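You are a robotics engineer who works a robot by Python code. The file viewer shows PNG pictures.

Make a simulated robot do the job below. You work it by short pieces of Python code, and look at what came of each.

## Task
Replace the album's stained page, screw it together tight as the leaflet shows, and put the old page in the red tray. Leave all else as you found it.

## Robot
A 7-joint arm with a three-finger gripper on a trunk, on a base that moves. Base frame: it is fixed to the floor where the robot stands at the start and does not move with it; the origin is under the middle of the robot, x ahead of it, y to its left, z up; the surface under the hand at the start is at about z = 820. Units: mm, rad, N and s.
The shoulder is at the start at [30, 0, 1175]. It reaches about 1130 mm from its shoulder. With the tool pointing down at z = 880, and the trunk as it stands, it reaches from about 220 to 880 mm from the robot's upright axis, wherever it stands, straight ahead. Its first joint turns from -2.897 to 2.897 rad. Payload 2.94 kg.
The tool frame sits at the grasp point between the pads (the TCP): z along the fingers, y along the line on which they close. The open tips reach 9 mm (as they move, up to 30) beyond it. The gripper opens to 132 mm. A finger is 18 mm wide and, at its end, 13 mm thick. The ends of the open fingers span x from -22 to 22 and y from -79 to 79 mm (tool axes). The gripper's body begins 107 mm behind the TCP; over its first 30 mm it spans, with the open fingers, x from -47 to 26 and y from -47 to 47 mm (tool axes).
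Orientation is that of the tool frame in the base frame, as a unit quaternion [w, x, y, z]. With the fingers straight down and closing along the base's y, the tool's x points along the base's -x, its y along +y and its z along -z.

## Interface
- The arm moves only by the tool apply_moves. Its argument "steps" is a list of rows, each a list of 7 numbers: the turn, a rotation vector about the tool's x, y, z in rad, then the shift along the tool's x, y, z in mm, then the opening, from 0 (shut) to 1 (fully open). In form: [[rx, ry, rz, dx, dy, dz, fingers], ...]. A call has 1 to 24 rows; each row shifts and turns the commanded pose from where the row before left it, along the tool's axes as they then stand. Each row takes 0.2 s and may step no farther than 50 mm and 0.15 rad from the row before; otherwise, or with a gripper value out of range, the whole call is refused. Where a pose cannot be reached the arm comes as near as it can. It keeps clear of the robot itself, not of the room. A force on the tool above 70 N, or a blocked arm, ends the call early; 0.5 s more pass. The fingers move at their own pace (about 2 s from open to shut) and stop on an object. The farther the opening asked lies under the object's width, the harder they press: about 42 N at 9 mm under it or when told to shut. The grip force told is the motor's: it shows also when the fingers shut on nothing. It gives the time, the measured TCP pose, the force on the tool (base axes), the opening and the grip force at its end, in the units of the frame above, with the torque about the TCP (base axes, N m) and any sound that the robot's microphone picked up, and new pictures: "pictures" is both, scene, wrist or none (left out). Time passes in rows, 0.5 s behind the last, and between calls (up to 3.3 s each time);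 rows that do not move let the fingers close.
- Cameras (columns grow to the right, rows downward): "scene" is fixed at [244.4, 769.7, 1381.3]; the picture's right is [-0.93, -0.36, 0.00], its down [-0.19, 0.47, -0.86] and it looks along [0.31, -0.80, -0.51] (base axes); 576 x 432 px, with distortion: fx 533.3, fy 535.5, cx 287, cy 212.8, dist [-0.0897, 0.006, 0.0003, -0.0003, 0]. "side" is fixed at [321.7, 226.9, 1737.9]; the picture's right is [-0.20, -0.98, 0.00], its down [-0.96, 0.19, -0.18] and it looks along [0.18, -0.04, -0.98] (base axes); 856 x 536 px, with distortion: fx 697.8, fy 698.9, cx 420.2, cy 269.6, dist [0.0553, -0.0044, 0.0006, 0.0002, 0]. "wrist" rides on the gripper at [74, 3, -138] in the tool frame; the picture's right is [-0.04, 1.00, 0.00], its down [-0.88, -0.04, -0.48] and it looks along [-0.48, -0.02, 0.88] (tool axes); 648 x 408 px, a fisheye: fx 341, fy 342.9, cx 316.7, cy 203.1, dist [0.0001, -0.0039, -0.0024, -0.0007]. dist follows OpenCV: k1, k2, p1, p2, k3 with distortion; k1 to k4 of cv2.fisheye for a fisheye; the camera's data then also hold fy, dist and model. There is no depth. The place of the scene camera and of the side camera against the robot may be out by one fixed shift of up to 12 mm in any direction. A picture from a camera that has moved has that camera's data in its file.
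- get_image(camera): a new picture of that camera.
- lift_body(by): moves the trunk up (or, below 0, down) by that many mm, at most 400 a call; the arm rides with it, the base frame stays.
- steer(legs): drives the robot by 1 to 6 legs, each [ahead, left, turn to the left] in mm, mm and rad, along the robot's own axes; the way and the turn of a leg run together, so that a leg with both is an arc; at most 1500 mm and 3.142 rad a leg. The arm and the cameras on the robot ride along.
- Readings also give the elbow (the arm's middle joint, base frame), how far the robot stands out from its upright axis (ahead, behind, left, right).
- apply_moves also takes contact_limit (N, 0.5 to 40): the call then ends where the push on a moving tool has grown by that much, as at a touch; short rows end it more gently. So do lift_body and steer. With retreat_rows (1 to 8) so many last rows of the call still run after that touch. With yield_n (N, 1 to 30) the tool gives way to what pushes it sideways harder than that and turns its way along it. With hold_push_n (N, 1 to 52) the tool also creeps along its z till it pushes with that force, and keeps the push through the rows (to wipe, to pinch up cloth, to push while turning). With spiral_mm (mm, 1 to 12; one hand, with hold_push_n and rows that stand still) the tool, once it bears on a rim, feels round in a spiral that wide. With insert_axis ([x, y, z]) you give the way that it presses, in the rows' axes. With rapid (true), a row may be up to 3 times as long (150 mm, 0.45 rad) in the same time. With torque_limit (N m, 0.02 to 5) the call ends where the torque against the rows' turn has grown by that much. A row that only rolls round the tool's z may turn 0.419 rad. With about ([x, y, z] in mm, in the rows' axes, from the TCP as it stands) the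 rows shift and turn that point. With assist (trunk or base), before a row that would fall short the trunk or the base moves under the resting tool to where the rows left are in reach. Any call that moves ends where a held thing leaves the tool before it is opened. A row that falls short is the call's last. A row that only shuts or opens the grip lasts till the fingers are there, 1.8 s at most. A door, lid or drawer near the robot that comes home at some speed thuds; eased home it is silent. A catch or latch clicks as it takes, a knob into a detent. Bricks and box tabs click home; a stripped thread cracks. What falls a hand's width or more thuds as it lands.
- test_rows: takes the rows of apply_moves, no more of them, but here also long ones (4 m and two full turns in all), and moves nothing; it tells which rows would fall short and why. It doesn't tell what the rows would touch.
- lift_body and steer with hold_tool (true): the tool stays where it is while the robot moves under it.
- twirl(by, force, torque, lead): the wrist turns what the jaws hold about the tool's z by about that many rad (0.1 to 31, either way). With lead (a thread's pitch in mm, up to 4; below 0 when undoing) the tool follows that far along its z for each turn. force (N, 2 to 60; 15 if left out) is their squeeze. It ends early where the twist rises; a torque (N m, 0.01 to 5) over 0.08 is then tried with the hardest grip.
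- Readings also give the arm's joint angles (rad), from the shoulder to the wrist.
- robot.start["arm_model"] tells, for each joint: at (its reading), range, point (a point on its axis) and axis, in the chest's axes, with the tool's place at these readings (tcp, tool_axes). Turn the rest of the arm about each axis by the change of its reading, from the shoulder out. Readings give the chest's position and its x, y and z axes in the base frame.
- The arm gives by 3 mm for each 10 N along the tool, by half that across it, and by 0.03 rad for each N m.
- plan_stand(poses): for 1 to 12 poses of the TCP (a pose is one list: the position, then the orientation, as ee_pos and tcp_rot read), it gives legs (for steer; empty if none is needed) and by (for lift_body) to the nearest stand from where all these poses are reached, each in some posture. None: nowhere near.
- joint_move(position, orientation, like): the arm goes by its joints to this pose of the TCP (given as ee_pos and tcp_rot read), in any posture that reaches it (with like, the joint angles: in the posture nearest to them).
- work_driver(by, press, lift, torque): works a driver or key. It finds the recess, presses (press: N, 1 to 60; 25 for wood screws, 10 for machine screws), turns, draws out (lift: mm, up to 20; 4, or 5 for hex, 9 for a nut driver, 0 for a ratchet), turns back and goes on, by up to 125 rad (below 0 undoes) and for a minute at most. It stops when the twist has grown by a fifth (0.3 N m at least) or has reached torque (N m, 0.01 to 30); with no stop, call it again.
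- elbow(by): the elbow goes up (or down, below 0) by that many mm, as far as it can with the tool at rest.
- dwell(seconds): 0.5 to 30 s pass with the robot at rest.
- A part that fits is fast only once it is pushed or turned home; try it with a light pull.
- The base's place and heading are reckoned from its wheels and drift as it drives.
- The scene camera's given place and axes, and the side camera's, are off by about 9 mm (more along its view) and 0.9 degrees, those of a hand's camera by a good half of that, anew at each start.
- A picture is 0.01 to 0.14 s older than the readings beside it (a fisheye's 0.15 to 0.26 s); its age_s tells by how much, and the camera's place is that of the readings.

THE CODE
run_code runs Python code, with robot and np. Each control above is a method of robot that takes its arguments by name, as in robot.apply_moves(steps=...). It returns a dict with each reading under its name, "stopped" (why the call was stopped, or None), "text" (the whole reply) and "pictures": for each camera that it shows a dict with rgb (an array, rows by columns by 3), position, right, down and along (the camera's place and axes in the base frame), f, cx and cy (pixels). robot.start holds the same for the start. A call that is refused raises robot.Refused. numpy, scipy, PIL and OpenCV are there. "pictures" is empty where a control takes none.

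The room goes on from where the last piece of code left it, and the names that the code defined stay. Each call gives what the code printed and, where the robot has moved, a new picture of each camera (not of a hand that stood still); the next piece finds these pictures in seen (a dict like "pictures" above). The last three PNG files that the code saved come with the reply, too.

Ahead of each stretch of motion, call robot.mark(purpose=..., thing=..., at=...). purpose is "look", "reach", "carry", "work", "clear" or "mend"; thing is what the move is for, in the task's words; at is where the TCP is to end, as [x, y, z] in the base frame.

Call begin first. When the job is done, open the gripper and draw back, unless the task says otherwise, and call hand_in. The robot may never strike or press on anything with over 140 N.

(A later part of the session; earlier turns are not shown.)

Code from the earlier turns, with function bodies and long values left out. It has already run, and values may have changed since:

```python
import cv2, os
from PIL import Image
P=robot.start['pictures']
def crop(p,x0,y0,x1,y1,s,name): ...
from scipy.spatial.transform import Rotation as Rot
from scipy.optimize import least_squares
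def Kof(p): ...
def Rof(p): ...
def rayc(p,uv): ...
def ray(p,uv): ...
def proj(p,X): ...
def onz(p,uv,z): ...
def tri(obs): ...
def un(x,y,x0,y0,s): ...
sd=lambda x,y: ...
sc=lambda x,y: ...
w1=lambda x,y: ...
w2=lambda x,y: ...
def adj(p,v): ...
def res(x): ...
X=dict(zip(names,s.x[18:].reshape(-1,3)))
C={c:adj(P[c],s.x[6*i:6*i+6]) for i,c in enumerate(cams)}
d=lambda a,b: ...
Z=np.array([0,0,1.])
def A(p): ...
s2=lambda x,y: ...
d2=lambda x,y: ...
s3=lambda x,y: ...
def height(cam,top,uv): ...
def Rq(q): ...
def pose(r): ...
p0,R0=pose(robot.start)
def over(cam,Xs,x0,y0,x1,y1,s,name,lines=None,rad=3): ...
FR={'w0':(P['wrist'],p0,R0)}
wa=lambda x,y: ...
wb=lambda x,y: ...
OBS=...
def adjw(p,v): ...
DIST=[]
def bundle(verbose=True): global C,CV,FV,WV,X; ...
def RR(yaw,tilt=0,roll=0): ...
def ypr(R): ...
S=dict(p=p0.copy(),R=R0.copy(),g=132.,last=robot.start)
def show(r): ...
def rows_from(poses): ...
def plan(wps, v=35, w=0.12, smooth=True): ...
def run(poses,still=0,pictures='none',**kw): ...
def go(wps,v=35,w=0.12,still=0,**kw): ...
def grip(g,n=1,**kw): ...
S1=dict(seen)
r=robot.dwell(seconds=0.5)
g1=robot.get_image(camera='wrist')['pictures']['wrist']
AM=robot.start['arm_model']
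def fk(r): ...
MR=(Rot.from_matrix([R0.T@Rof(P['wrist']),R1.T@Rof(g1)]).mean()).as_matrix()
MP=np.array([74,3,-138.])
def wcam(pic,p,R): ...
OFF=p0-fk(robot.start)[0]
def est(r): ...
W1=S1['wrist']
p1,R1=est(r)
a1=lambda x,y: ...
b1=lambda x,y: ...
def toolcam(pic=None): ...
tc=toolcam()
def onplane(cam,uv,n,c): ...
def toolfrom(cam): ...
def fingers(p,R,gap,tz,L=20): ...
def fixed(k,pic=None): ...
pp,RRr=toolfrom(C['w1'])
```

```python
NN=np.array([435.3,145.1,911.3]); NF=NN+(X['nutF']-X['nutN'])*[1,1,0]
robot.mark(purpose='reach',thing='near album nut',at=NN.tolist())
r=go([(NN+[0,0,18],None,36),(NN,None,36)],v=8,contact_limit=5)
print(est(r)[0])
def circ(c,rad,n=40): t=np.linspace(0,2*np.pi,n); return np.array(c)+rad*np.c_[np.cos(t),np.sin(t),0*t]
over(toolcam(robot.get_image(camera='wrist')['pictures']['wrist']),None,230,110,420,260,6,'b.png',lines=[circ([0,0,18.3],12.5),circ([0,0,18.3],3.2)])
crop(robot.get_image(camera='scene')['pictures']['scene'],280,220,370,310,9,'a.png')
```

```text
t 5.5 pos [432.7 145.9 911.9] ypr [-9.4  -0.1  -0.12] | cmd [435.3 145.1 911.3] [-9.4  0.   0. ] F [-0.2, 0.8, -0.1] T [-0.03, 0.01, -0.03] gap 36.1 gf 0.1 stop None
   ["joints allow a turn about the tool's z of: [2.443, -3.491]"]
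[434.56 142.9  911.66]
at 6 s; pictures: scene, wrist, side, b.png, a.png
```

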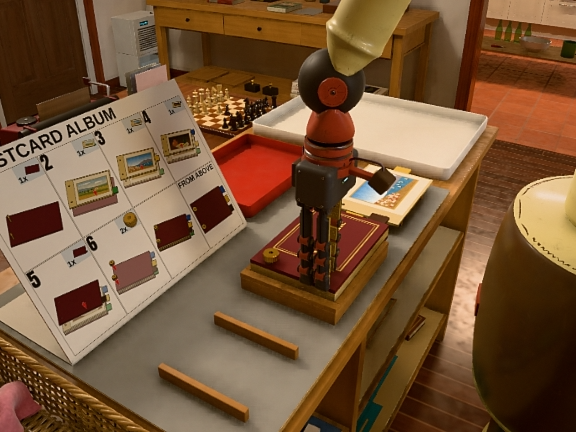

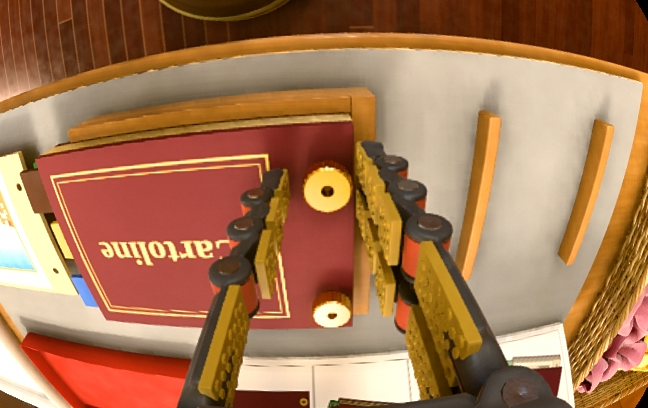

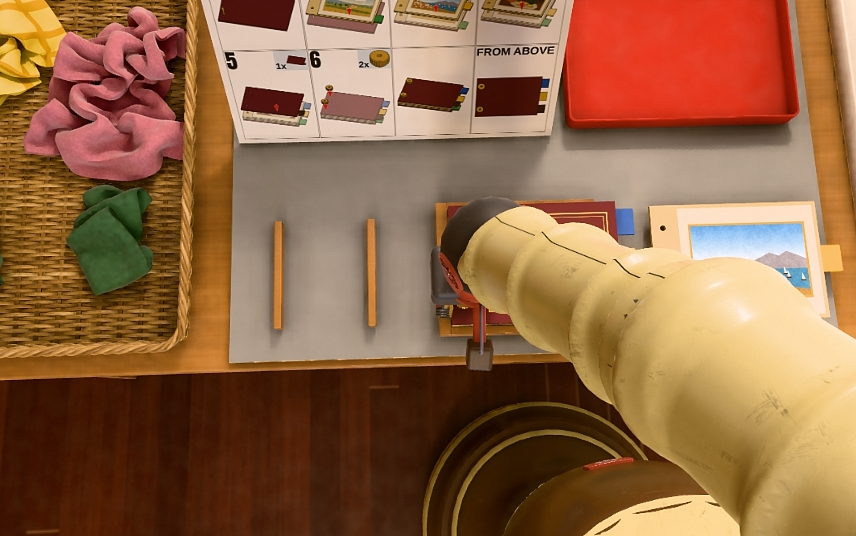

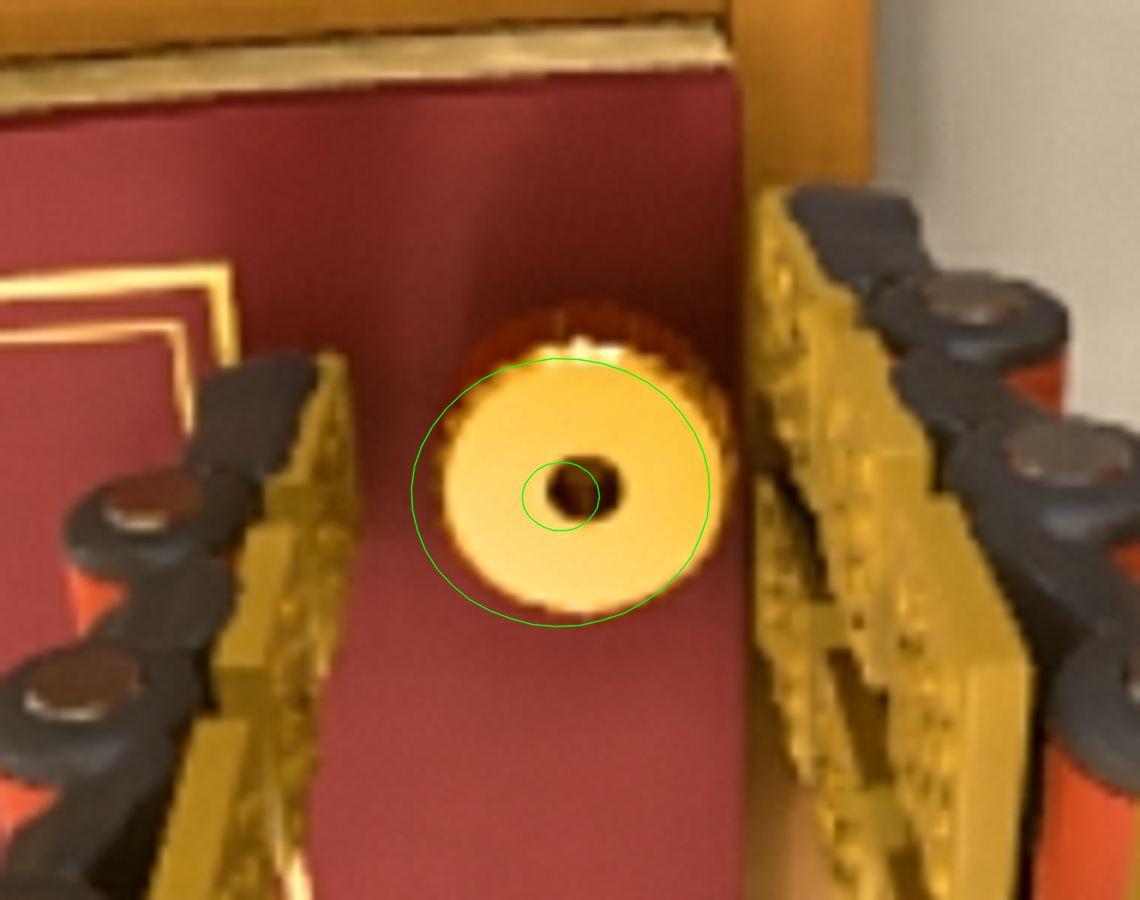

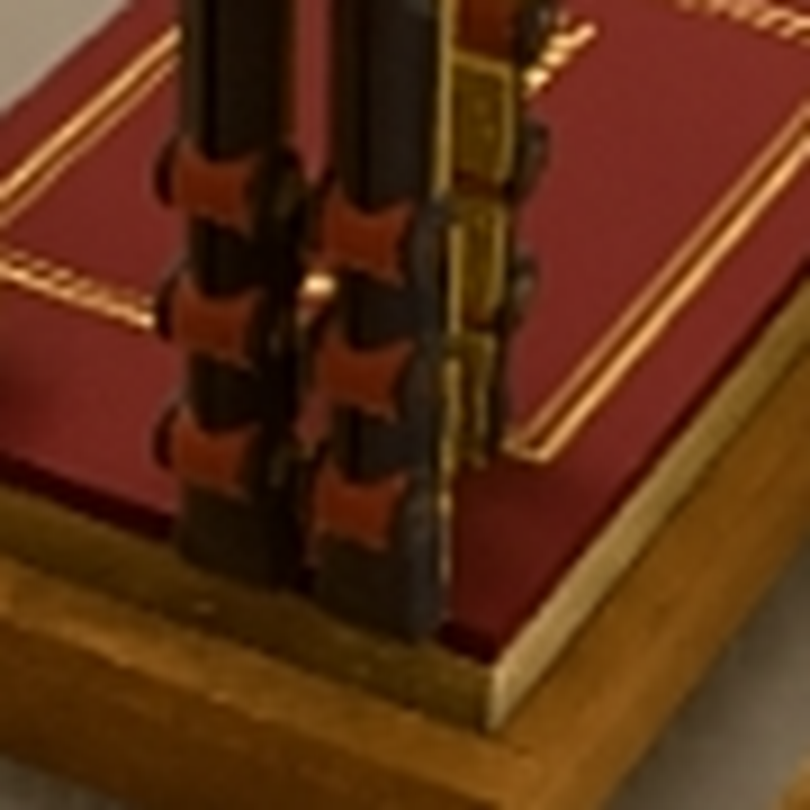

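```python
tc=toolcam()
e=onplane(tc,un(584,488,230,110,6),[0,0,1],18.3); print(e, r['joint angles'],r['chest position'])
tgt=S['p']+S['R']@[e[0]*.7,e[1]*.9,0]
r=run([(tgt,S['R'],30),(tgt,S['R'],21)],still=2)
print(est(r)[0],r['joint angles'],r['chest position'])
def wpic(): return robot.get_image(camera='wrist')['pictures']['wrist']
def fpic(k): q=dict(C[k]); q['rgb']=robot.get_image(camera=k)['pictures'][k]['rgb']; return q
over(toolcam(wpic()),None,230,110,420,260,6,'b.png',lines=[circ([0,0,18.3],12.5),circ([0,0,18.3],3.2)]);
```

```text
[ 0.68  2.   18.3 ] [-0.342, 0.113, 0.613, 1.962, 0.0, 0.445, 0.506] [4.2, 1.8, 1174.2]
t 6.8 pos [434.6 146.5 911.7] ypr [-9.4  -0.11 -0.01] | cmd [435.13 146.96 911.3 ] [-9.4  0.   0. ] F [-0.7, 0.0, 0.8] T [-0.03, 0.05, -0.01] gap 23.7 gf 8.8 stop None
   ['mean force: [0.04, -0.24, 0.05]', "joints allow a turn about the tool's z of: [2.443, -3.491]"]
[434.37 144.79 910.81] [-0.347, 0.117, 0.613, 1.958, -0.002, 0.449, 0.513] [4.3, 1.8, 1174.2]
at 7 s; pictures: scene, wrist, side, b.png
```

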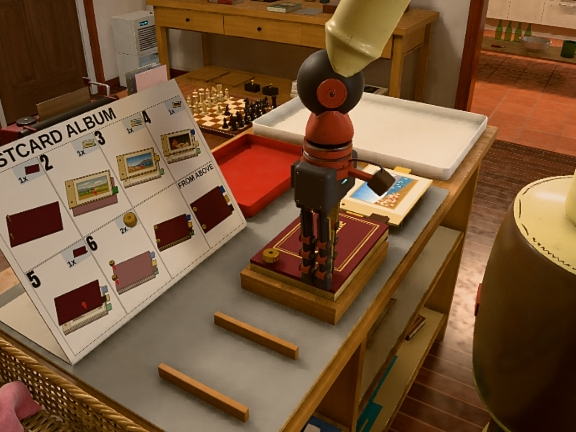

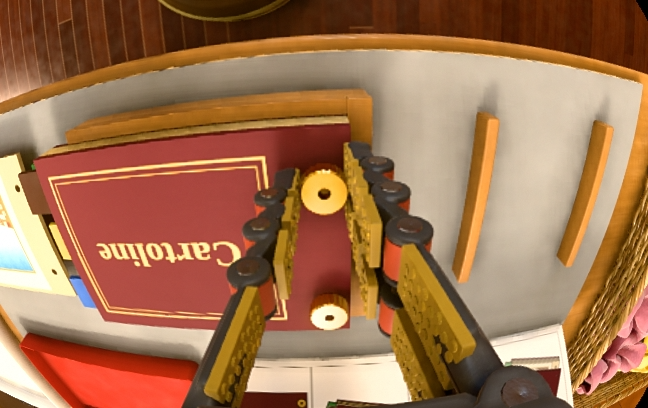

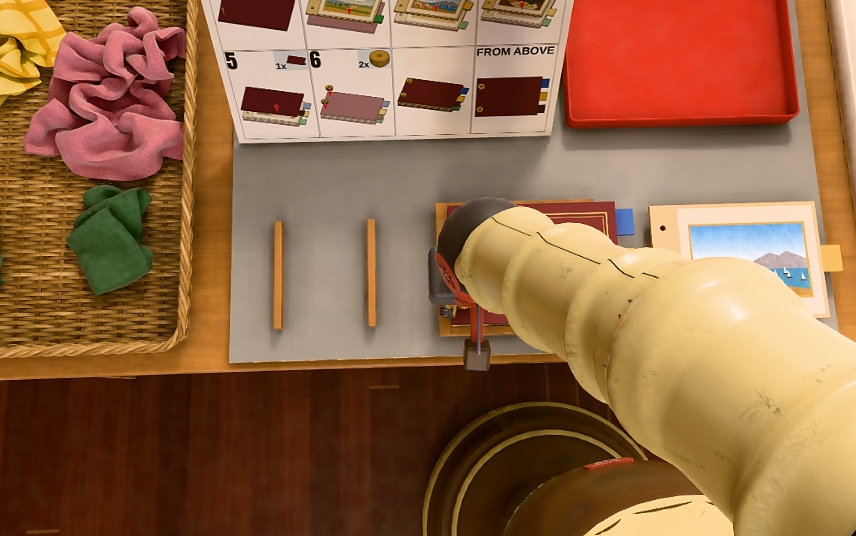

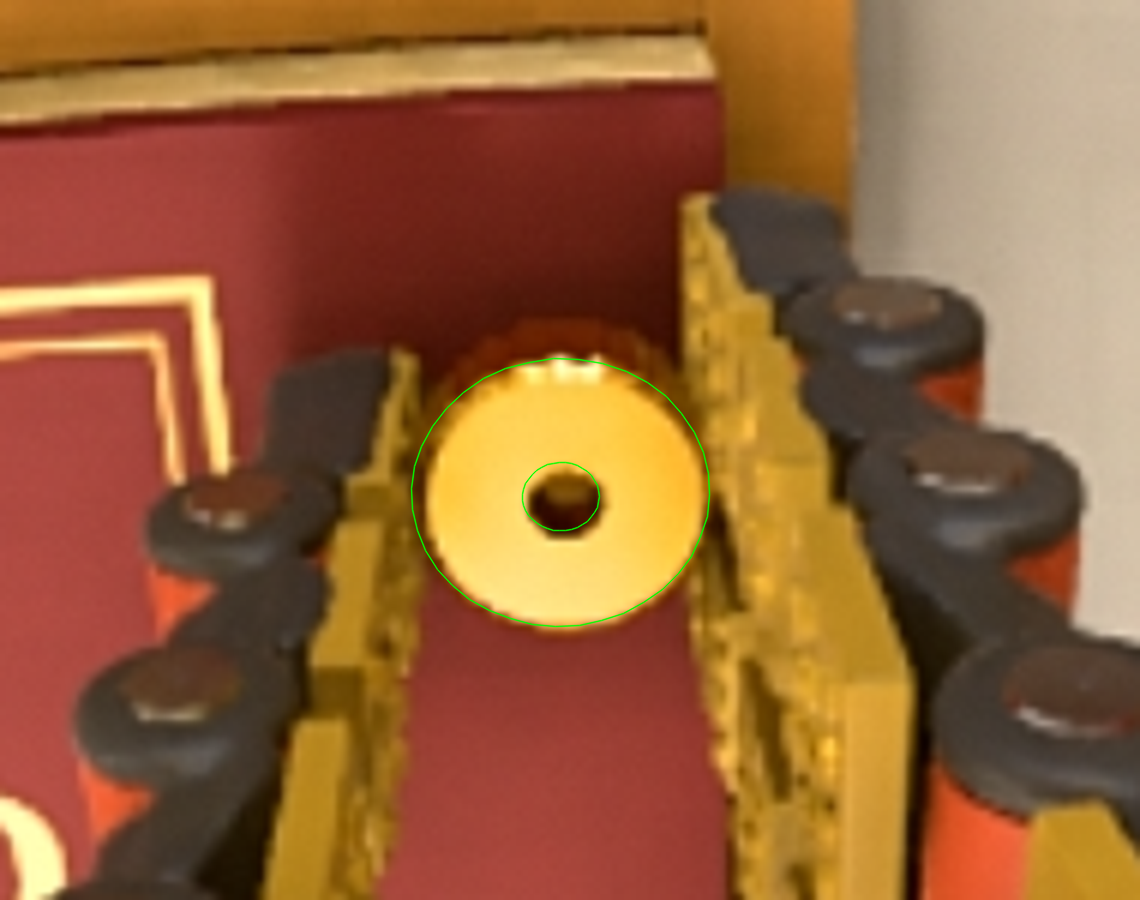

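```python
Wg=wpic(); eg=est(r)[0]; NNc=S['p'].copy()
robot.mark(purpose='work',thing='near album nut',at=(S['p']+[0,0,2]).tolist())
r=robot.twirl(by=-12.6,force=25,torque=0.8,lead=-1.0); show(r); print(r['text']); print(est(r)[0])
over(toolcam(wpic()),None,230,110,420,260,6,'b.png',lines=[circ([0,0,18.3],12.5),circ([0,0,18.3],3.2)]);
crop(fpic('scene'),250,220,370,310,9,'a.png')
```

```text
t 42.6 pos [433.5 147.8 913.2] ypr [-7.8  -0.41  0.89] | cmd [435.13 146.96 911.3 ] [-9.4  0.   0. ] F [0.2, 0.1, -0.9] T [0.03, 0.03, 0.02] gap 35.2 gf 0.1 stop None
   ['mean force: [0.2, -0.99, -0.33]', 'fingers rolled: -12.601', 'strokes: 6']
time: 42.6
ee_pos: [433.5, 147.8, 913.2]
tcp_rot: [0.003, 0.068, 0.998, -0.008]
force: [0.2, 0.1, -0.9]
mean force: [0.2, -0.99, -0.33]
wrist_torque: [0.03, 0.03, 0.02]
finger_gap: 35.2
grasp_force: 0.1
joint angles: [-0.358, 0.072, 0.684, 1.913, -0.035, 0.471, 0.527]
elbow: [216.9, 68.6, 1532.2]
trunk travel left (down, up): [-239.0, 301.0]
robot x, y, heading: [0.8, -0.4, -0.004]
stands out: [495.0, 270.0, 277.0, 270.0]
chest position: [4.1, 1.9, 1174.2]
chest axes: [[1.0, 0.0001, -0.0035], [-0.0001, 1.0, -0.0021], [0.0035, 0.0021, 1.0]]
fingers rolled: -12.601
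strokes: 6
[433.47 145.36 911.31]
at 43 s; pictures: scene, wrist, side, b.png, a.png
```

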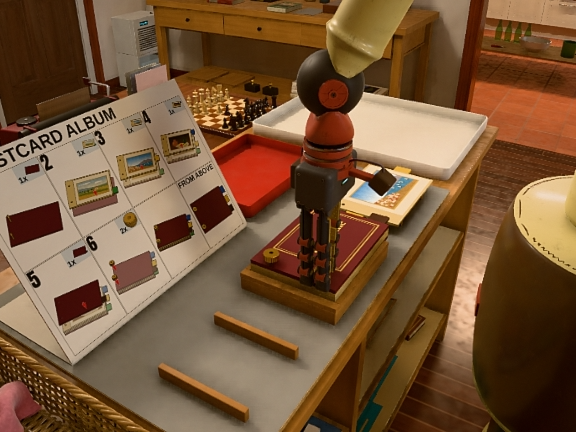

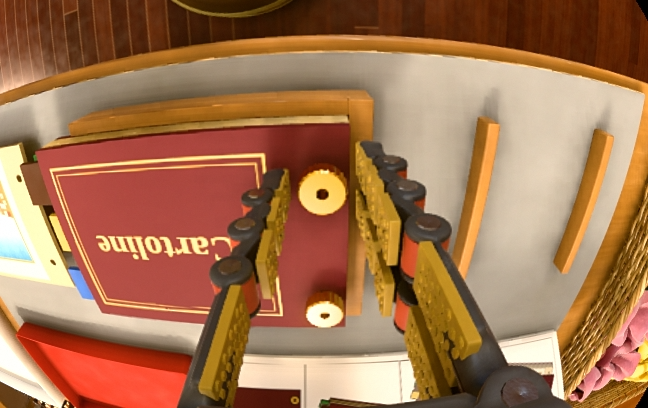

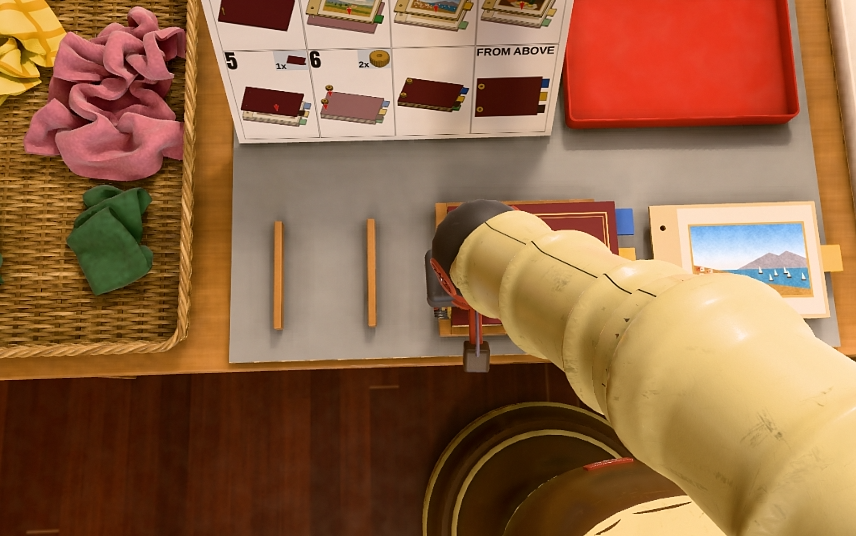

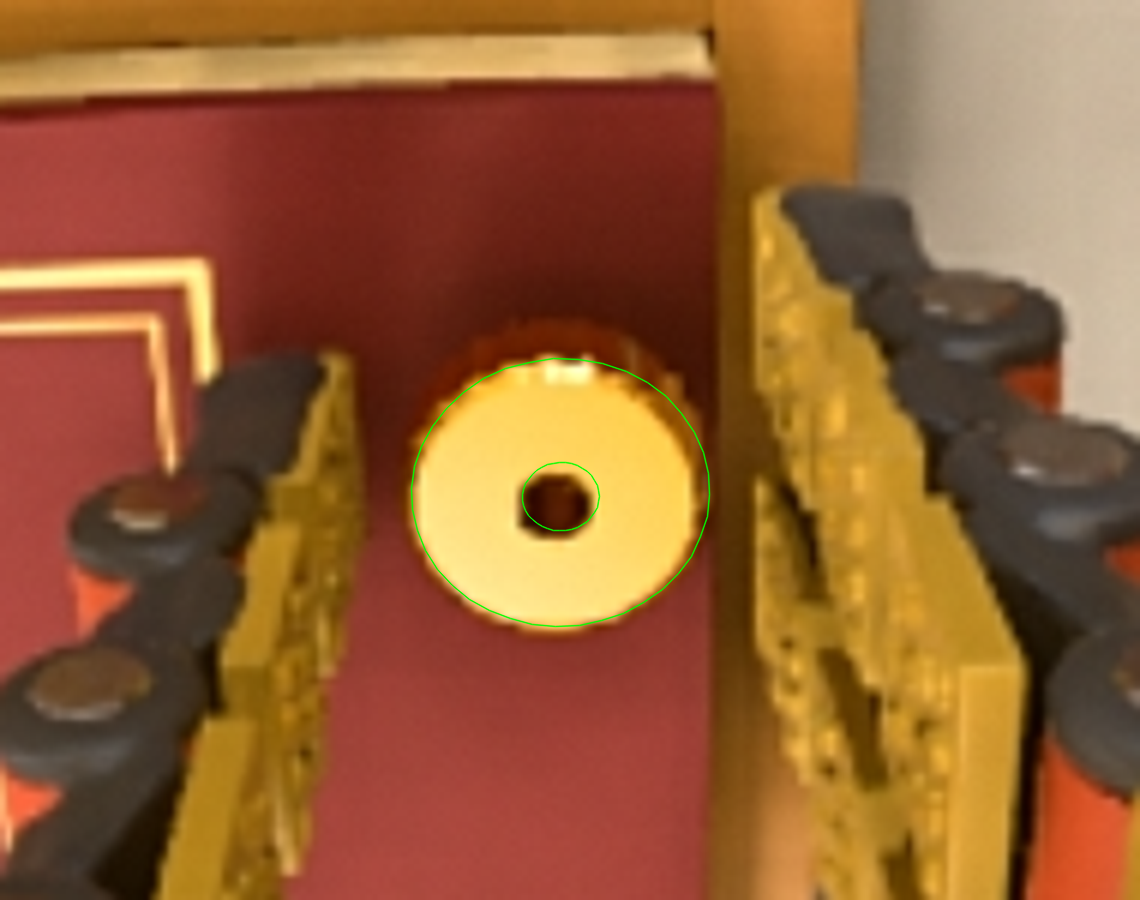

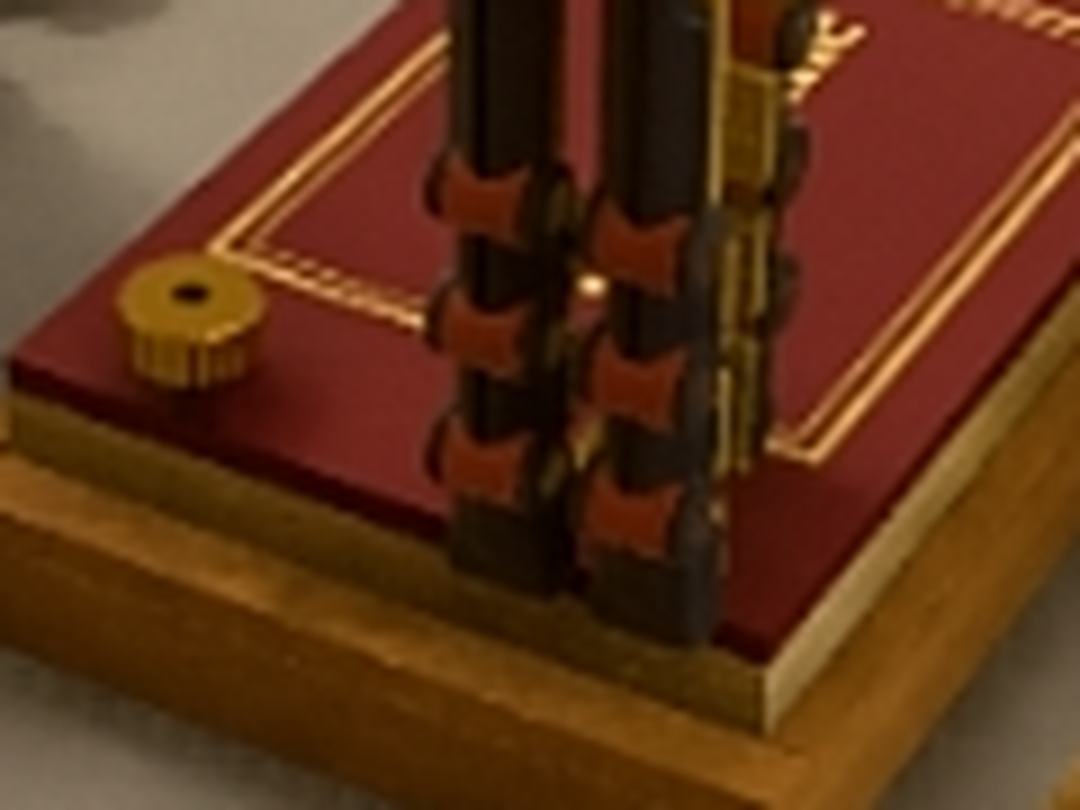

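```python
from scipy.ndimage import map_coordinates, gaussian_filter1d
ang=np.radians(-9.58); YA=-9.58
U=np.array([np.cos(ang),np.sin(ang),0]); V=np.array([-np.sin(ang),np.cos(ang),0])
O=(X['nutF']+X['nutN'])/2; O[2]=0
def B(u,v,z): return O+u*U+v*V+z*Z
for k in X: print(k,A(X[k]),end='; ')
print()
def samp(cam,uv):
    im=cam['rgb'].astype(float); uv=np.array(uv)
    return np.stack([map_coordinates(im[...,c],[uv[...,1],uv[...,0]],order=1,mode='nearest') for c in range(3)],-1)
def findedge(cam,a,b,n=15,rng=4,mode='edge'):
    t=np.linspace(0,1,n)[:,None]; Xs=np.array(a)*(1-t)+np.array(b)*t; uv=proj(cam,Xs); uv2=proj(cam,Xs+(np.array(b)-a)*1e-3)
    dd=uv2-uv; dd/=np.linalg.norm(dd,axis=1)[:,None]; nn=np.c_[-dd[:,1],dd[:,0]]
    s=np.arange(-rng-2,rng+2.01,.1)
    pr=np.mean([samp(cam,uv[:,None]+dd[:,None]*k+nn[:,None]*s[None,:,None]) for k in(-1.5,-.5,.5,1.5)],0)
    if mode=='edge': g=np.linalg.norm(gaussian_filter1d(pr,6,axis=1,order=1),axis=2)
    else: g=-gaussian_filter1d(pr.sum(2),8,axis=1,order=2)
    g[:,:20]=0;g[:,-20:]=0; i=g.argmax(1); h,w=cam['rgb'].shape[:2]
    ok=(uv[:,0]>3)&(uv[:,0]<w-4)&(uv[:,1]>3)&(uv[:,1]<h-4)&(i>20)&(i<len(s)-21)
    return Xs[ok],(uv+nn*s[i][:,None])[ok],nn[ok]
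def refine(cam,segs,rngs=(6,3,2),sp=3,sa=.01):
    c=cam;x=np.zeros(6)
    for rng in rngs:
        E=[findedge(c,s[0],s[1],rng=min(rng,2) if len(s)>2 else rng,mode=s[2] if len(s)>2 else 'edge') for s in segs if rng<=3 or len(s)==2]
        Xs,uv,nn=[np.concatenate(e) for e in zip(*E)]
        f=lambda x:np.r_[((proj(adj(cam,x),Xs)-uv)*nn).sum(1)/.4,x[:3]/sp,x[3:]/sa]
        s=least_squares(f,x,loss='cauchy' if rng<4 else 'soft_l1',x_scale=[1,1,1,.003,.003,.003]); x=s.x; c=adj(cam,x)
    print('refine',x*[1,1,1,57.3,57.3,57.3],'med',np.median(np.abs(s.fun))*.4,len(uv))
    return c
def blob(cam,uv,rad,dark=True,ch=None):
    uv=np.array(uv,float)
    for it in range(4):
        g=np.arange(-rad,rad+.01,.25); gx,gy=np.meshgrid(g,g); I=samp(cam,np.stack([gx+uv[0],gy+uv[1]],-1)); I=I.sum(-1) if ch is None else I@ch
        if not dark: I=-I
        m=np.hypot(gx,gy)<=rad; lo=I[m].min(); hi=np.median(I[m&(np.hypot(gx,gy)>rad*.85)])
        w=np.clip(((hi+lo)/2+.2*(hi-lo)-I)/(.3*(hi-lo)),0,1)*m; uv=uv+[(w*gx).sum()/w.sum(),(w*gy).sum()/w.sum()]
    return uv
def lerp(a,b,t): return X[a]*(1-t)+X[b]*t
COV=[(lerp('cNR','cFR',.03),lerp('cNR','cFR',.97)),(lerp('cFR','cFL',.03),lerp('cFR','cFL',.97)),(lerp('cFL','cNL',.03),lerp('cFL','cNL',.97))]
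FIX=[(lerp('plNL','plFL',.03),lerp('plNL','plFL',.97)),(lerp('r1NL','r1FL',.05),lerp('r1NL','r1FL',.95)),(lerp('r2NL','r2FL',.05),lerp('r2NL','r2FL',.95)),(lerp('matNL','matNR',.05),lerp('matNL','matNR',.4)),(lerp('matNL','matNR',.4),lerp('matNL','matNR',.8))]
W2=wpic(); p2,R2=est(r)
ims=[]
for pic,p,R in [(W1,p1,R1),(Wg,eg,RR(-9.4)),(W2,p2,R2)]:
    c=refine(adjw(wcam(pic,p,R),WV),COV+FIX); a,b=toolfrom(c); print(a,ypr(b),p)
    for k in ['nutN','nutF']:
        uv=blob(c,proj(c,X[k])[0],10 if k=='nutN' else 7); print(k,uv,A(onz(c,uv,X[k][2])),height(c,X[k],uv))
    ims.append(over(c,[X['nutN'],X['nutF'],X['gNL'],X['gFL']],0,20,648,350,1.6,None,lines=[np.linspace(s[0],s[1],20) for s in COV+FIX]))
Image.fromarray(np.vstack(ims[1:])).save('a.png')
```

```text
nutF [ 45.05  -0.   893.4 ]; nutN [-45.05   0.   893.33]; cFL [ 74.76  15.04 878.61]; cNL [-75.    14.83 878.65]; cFR [  74.76 -195.06  878.67]; cNR [ -75.11 -195.01  878.65]; gFL [ 61.98 -29.88 878.73]; gNL [-61.7  -29.79 878.71]; gFR [  62.31 -185.09  878.73]; gNR [ -61.25 -185.03  878.72]; hF [  44.84 -262.81  850.96]; hN [ -45.13 -262.45  850.99]; pNL [ -75.68 -247.14  850.98]; pNR [ -74.63 -456.13  850.99]; pFR [  74.78 -457.44  850.97]; iFL [  48.56 -294.97  850.98]; iNL [ -48.84 -294.52  850.99]; iNR [ -49.1  -440.24  850.97]; r1FL [ 69.23 119.96 845.83]; r1NL [-70.27 119.57 844.13]; r1NR [-69.76 110.39 843.64]; r2FL [ 69.31 240.71 845.27]; r2NL [-70.04 240.28 843.97]; plFL [ 84.93  30.22 857.6 ]; plNL [-85.17  30.21 856.53]; plNR [ -84.9  -174.5   857.78]; matNL [-109.45  300.11  824.65]; matNR [-109.14 -479.68  824.76]; blueFR [  66.95 -219.65  871.44]; blueNR [  33.36 -219.28  870.4 ]; yelFR [  17.38 -219.78  866.75]; yelNR [ -17.01 -219.58  866.05]; brFR [ -33.35 -218.72  878.41]; brNR [ -66.64 -218.96  877.88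]; ntFR [  16.61 -482.29  850.58]; ntNR [ -17.49 -479.21  852.83]; 
refine [ 0.17  0.78 -0.73  0.06 -0.16 -0.12] med 0.28315467781781145 108
[432.94 146.32 944.94] [-9.53 -0.25 -0.21] [432.41 145.56 945.46]
nutN [320.63 170.47] [-44.15   0.23 893.33] (np.float64(895.4), array([-0.4,  0. ]))
nutF [326.05 284.85] [ 46.14  -0.04 893.4 ] (np.float64(894.6), array([ 0., -0.]))
refine [ 0.53  0.38  0.07  0.02 -0.1  -0.11] med 0.31574992388984935 109
[435.1  145.05 911.01] [-9.51 -0.09 -0.03] [434.37 144.79 910.81]
nutN [323.88 193.71] [-43.96   0.34 893.33] (np.float64(895.4), array([-0.7,  0. ]))
nutF [329.1  317.49] [ 46.35   0.08 893.4 ] (np.float64(894.6), array([-0.1,  0. ]))
refine [ 0.1   1.27  0.75 -0.04 -0.29 -0.12] med 0.3393362554467605 113
[434.21 146.38 912.46] [-7.93 -0.7   0.89] [433.47 145.36 911.31]
nutN [321.94 193.91] [-44.01   0.26 893.33] (np.float64(895.3), array([-0.5,  0. ]))
nutF [324.52 315.35] [ 45.9   0.5 893.4] (np.float64(894.2), array([-0.8,  0. ]))
at 43 s; pictures: a.png
```

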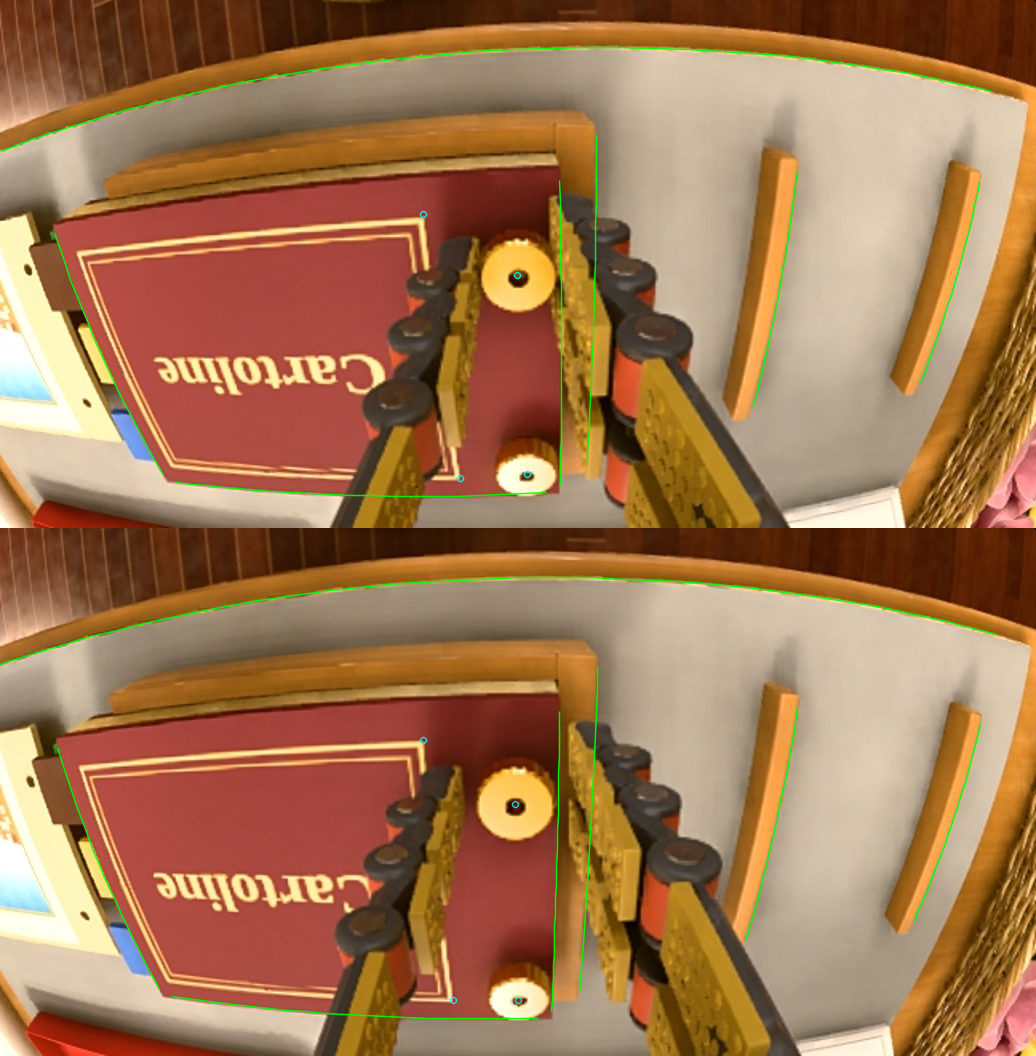

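```python
def ortho(cam,z,u0,u1,v0,v1,res):
    uu,vv=np.meshgrid(np.arange(u1,u0,-res),np.arange(v1,v0,-res),indexing='ij')
    Xs=O+uu[...,None]*U+vv[...,None]*V+z*Z; uv=proj(cam,Xs.reshape(-1,3)).reshape(*uu.shape,2).astype(np.float32)
    return cv2.remap(cam['rgb'],uv[...,0],uv[...,1],cv2.INTER_CUBIC)
ims=[]
for pic,p,R in [(W1,p1,R1),(Wg,eg,RR(-9.4)),(W2,p2,R2)]:
    c=refine(adjw(wcam(pic,p,R),WV),COV+FIX); col=[]
    for u in (45,-45):
        im=ortho(c,893.3,u-20,u+20,-20,20,.1); cv2.circle(im,(200,200),120,(0,255,0),1); cv2.circle(im,(200,200),32,(0,255,0),1); col.append(im)
    im=ortho(c,878.7,-72,-52,-50,-10,.1); cv2.line(im,(0,100),(400,100),(0,255,0)); cv2.line(im,(200,0),(200,200),(0,255,0)); col.append(im)
    ims.append(np.vstack(col))
Image.fromarray(np.hstack(ims)).save('a.png')
```

```text
refine [ 0.17  0.78 -0.73  0.06 -0.16 -0.12] med 0.28315467781781145 108
refine [ 0.53  0.38  0.07  0.02 -0.1  -0.11] med 0.31574992388984935 109
refine [ 0.1   1.27  0.75 -0.04 -0.29 -0.12] med 0.3393362554467605 113
at 43 s; pictures: a.png
```

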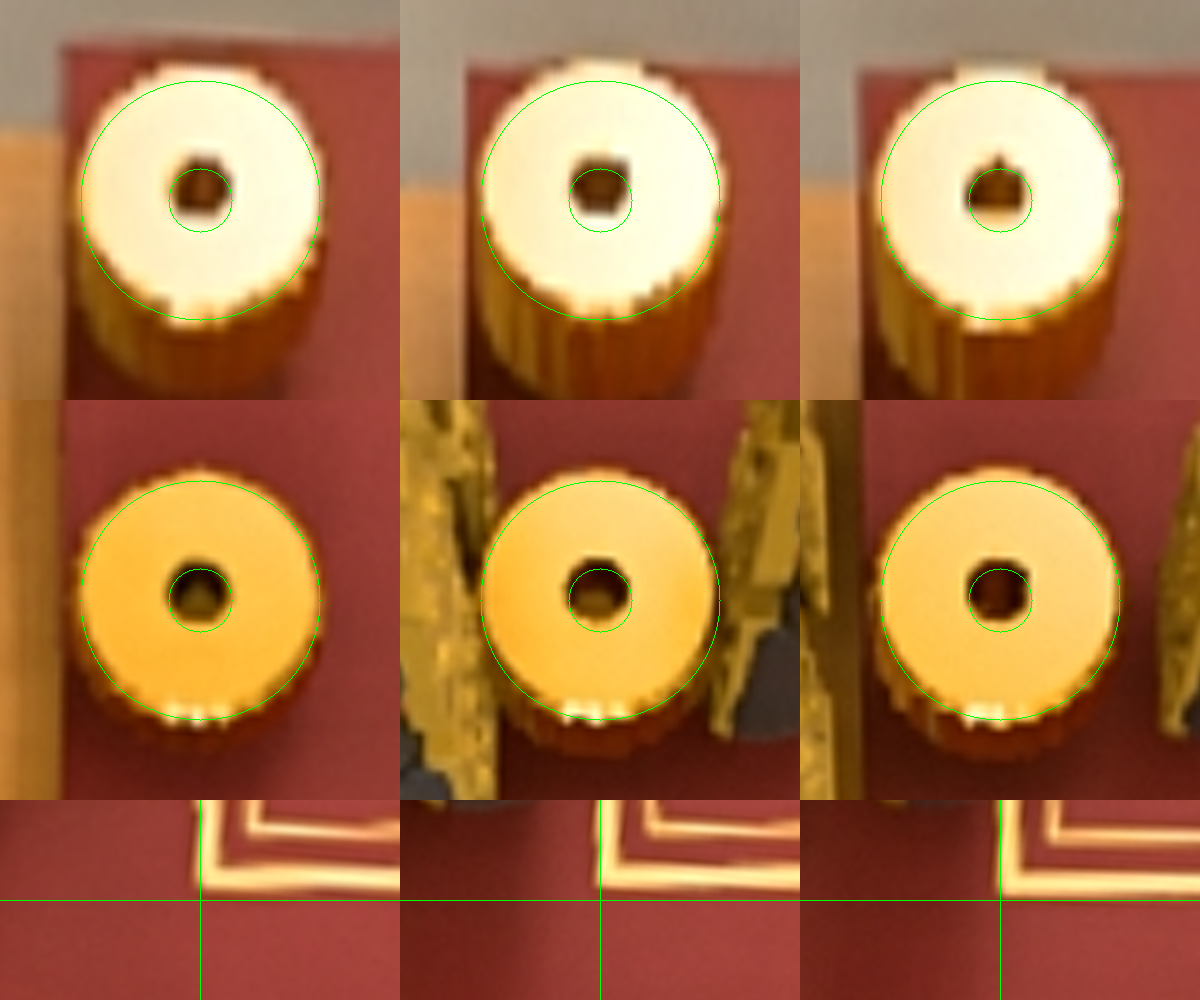

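```python
robot.mark(purpose='work',thing='near album nut',at=(NNc+[0,0,8]).tolist())
r=robot.twirl(by=-31,force=20,torque=0.8,lead=-1.0); show(r); print(est(r)[0],r['joint angles'])
over(toolcam(wpic()),None,230,110,420,260,6,'b.png',lines=[circ([0,0,18.3],12.5),circ([0,0,18.3],3.2)]);
crop(fpic('scene'),250,220,370,310,9,'a.png')
```

```text
t 83.5 pos [433.7 146.7 920.7] ypr [172.66   0.51  -0.77] | cmd [435.13 146.96 911.3 ] [-9.4  0.   0. ] F [-0.2, -0.3, -0.2] T [0.03, -0.01, 0.0] gap 23.8 gf 41.8 stop it has come off its thread and is still held
   ['fingers rolled: -15.708', 'strokes: 6']
[434.82 145.53 920.52] [-0.356, 0.065, 0.661, 1.927, -0.028, 0.482, -2.634]
at 83 s; pictures: scene, wrist, side, b.png, a.png
```

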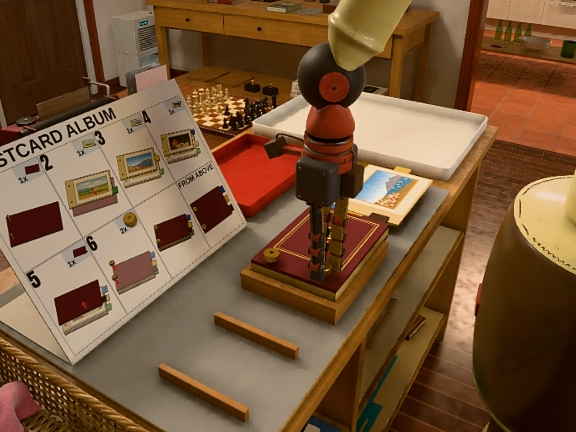

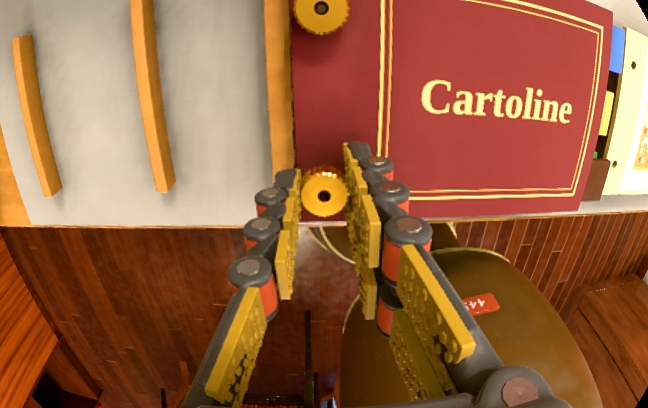

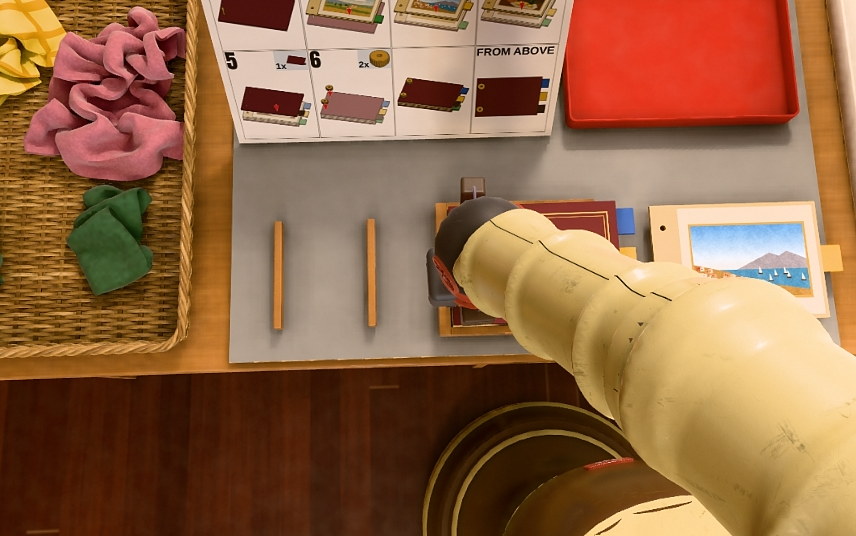

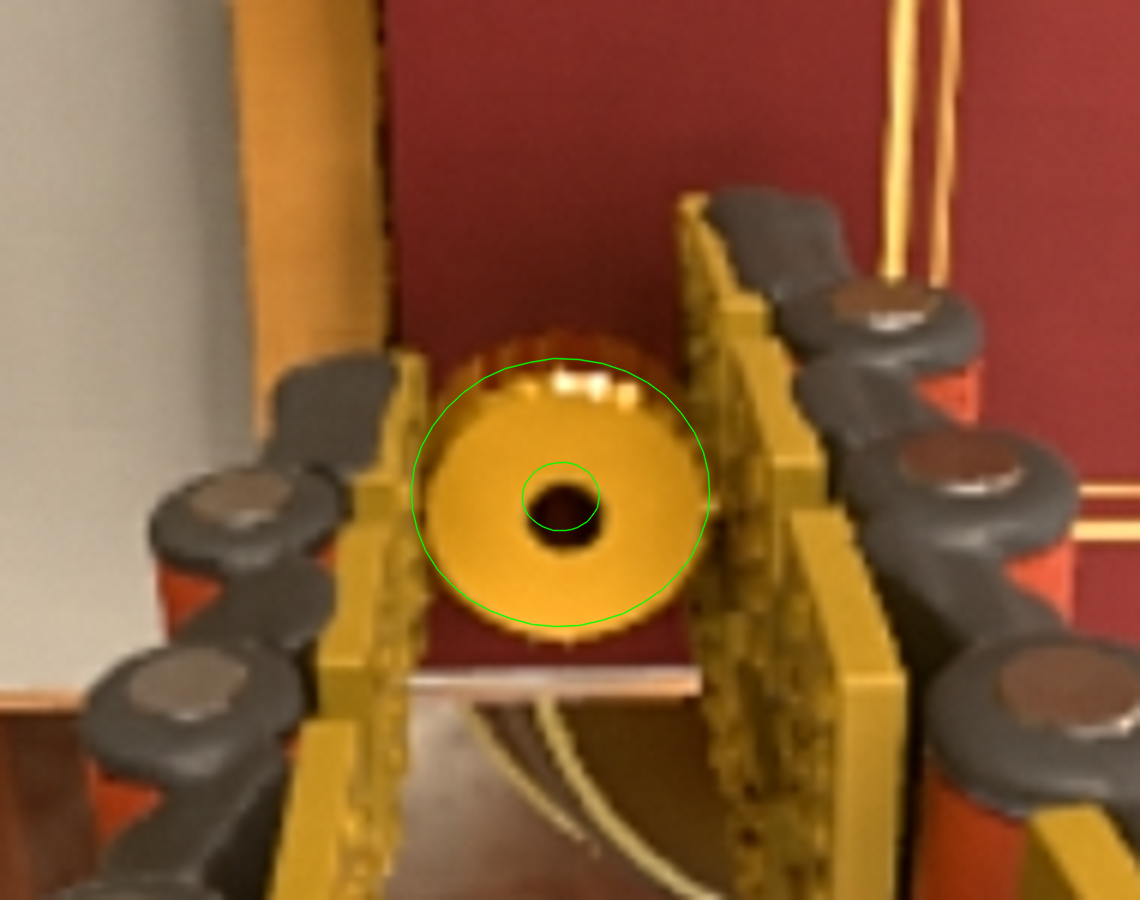

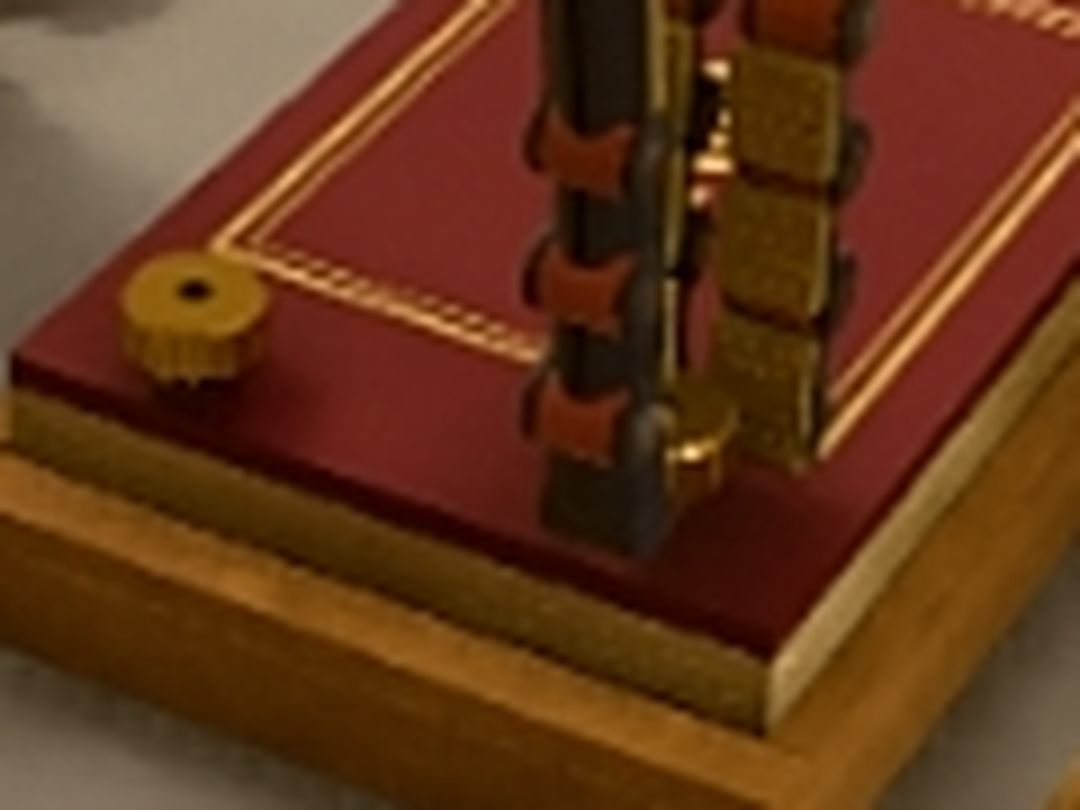

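```python
W3=wpic(); p3,R3=est(r); print(p3,ypr(R3),ypr(fk(r)[1]))
c=adjw(wcam(W3,p3,R3),WV)
ks=list(X)
over(c,[X[k] for k in ks],0,0,330,240,4,'a.png'); over(c,[X[k] for k in ks],318,0,648,240,4,'b.png')
print(A(onz(C['side'],[[240,143],[555,135]],825)))
```

```text
[434.82 145.53 920.52] [172.66   0.51  -0.77] [172.73   0.7   -0.53]
[[ 185.55  291.74  825.  ]
 [ 185.62 -137.77  825.  ]]
at 83 s; pictures: a.png, b.png
```

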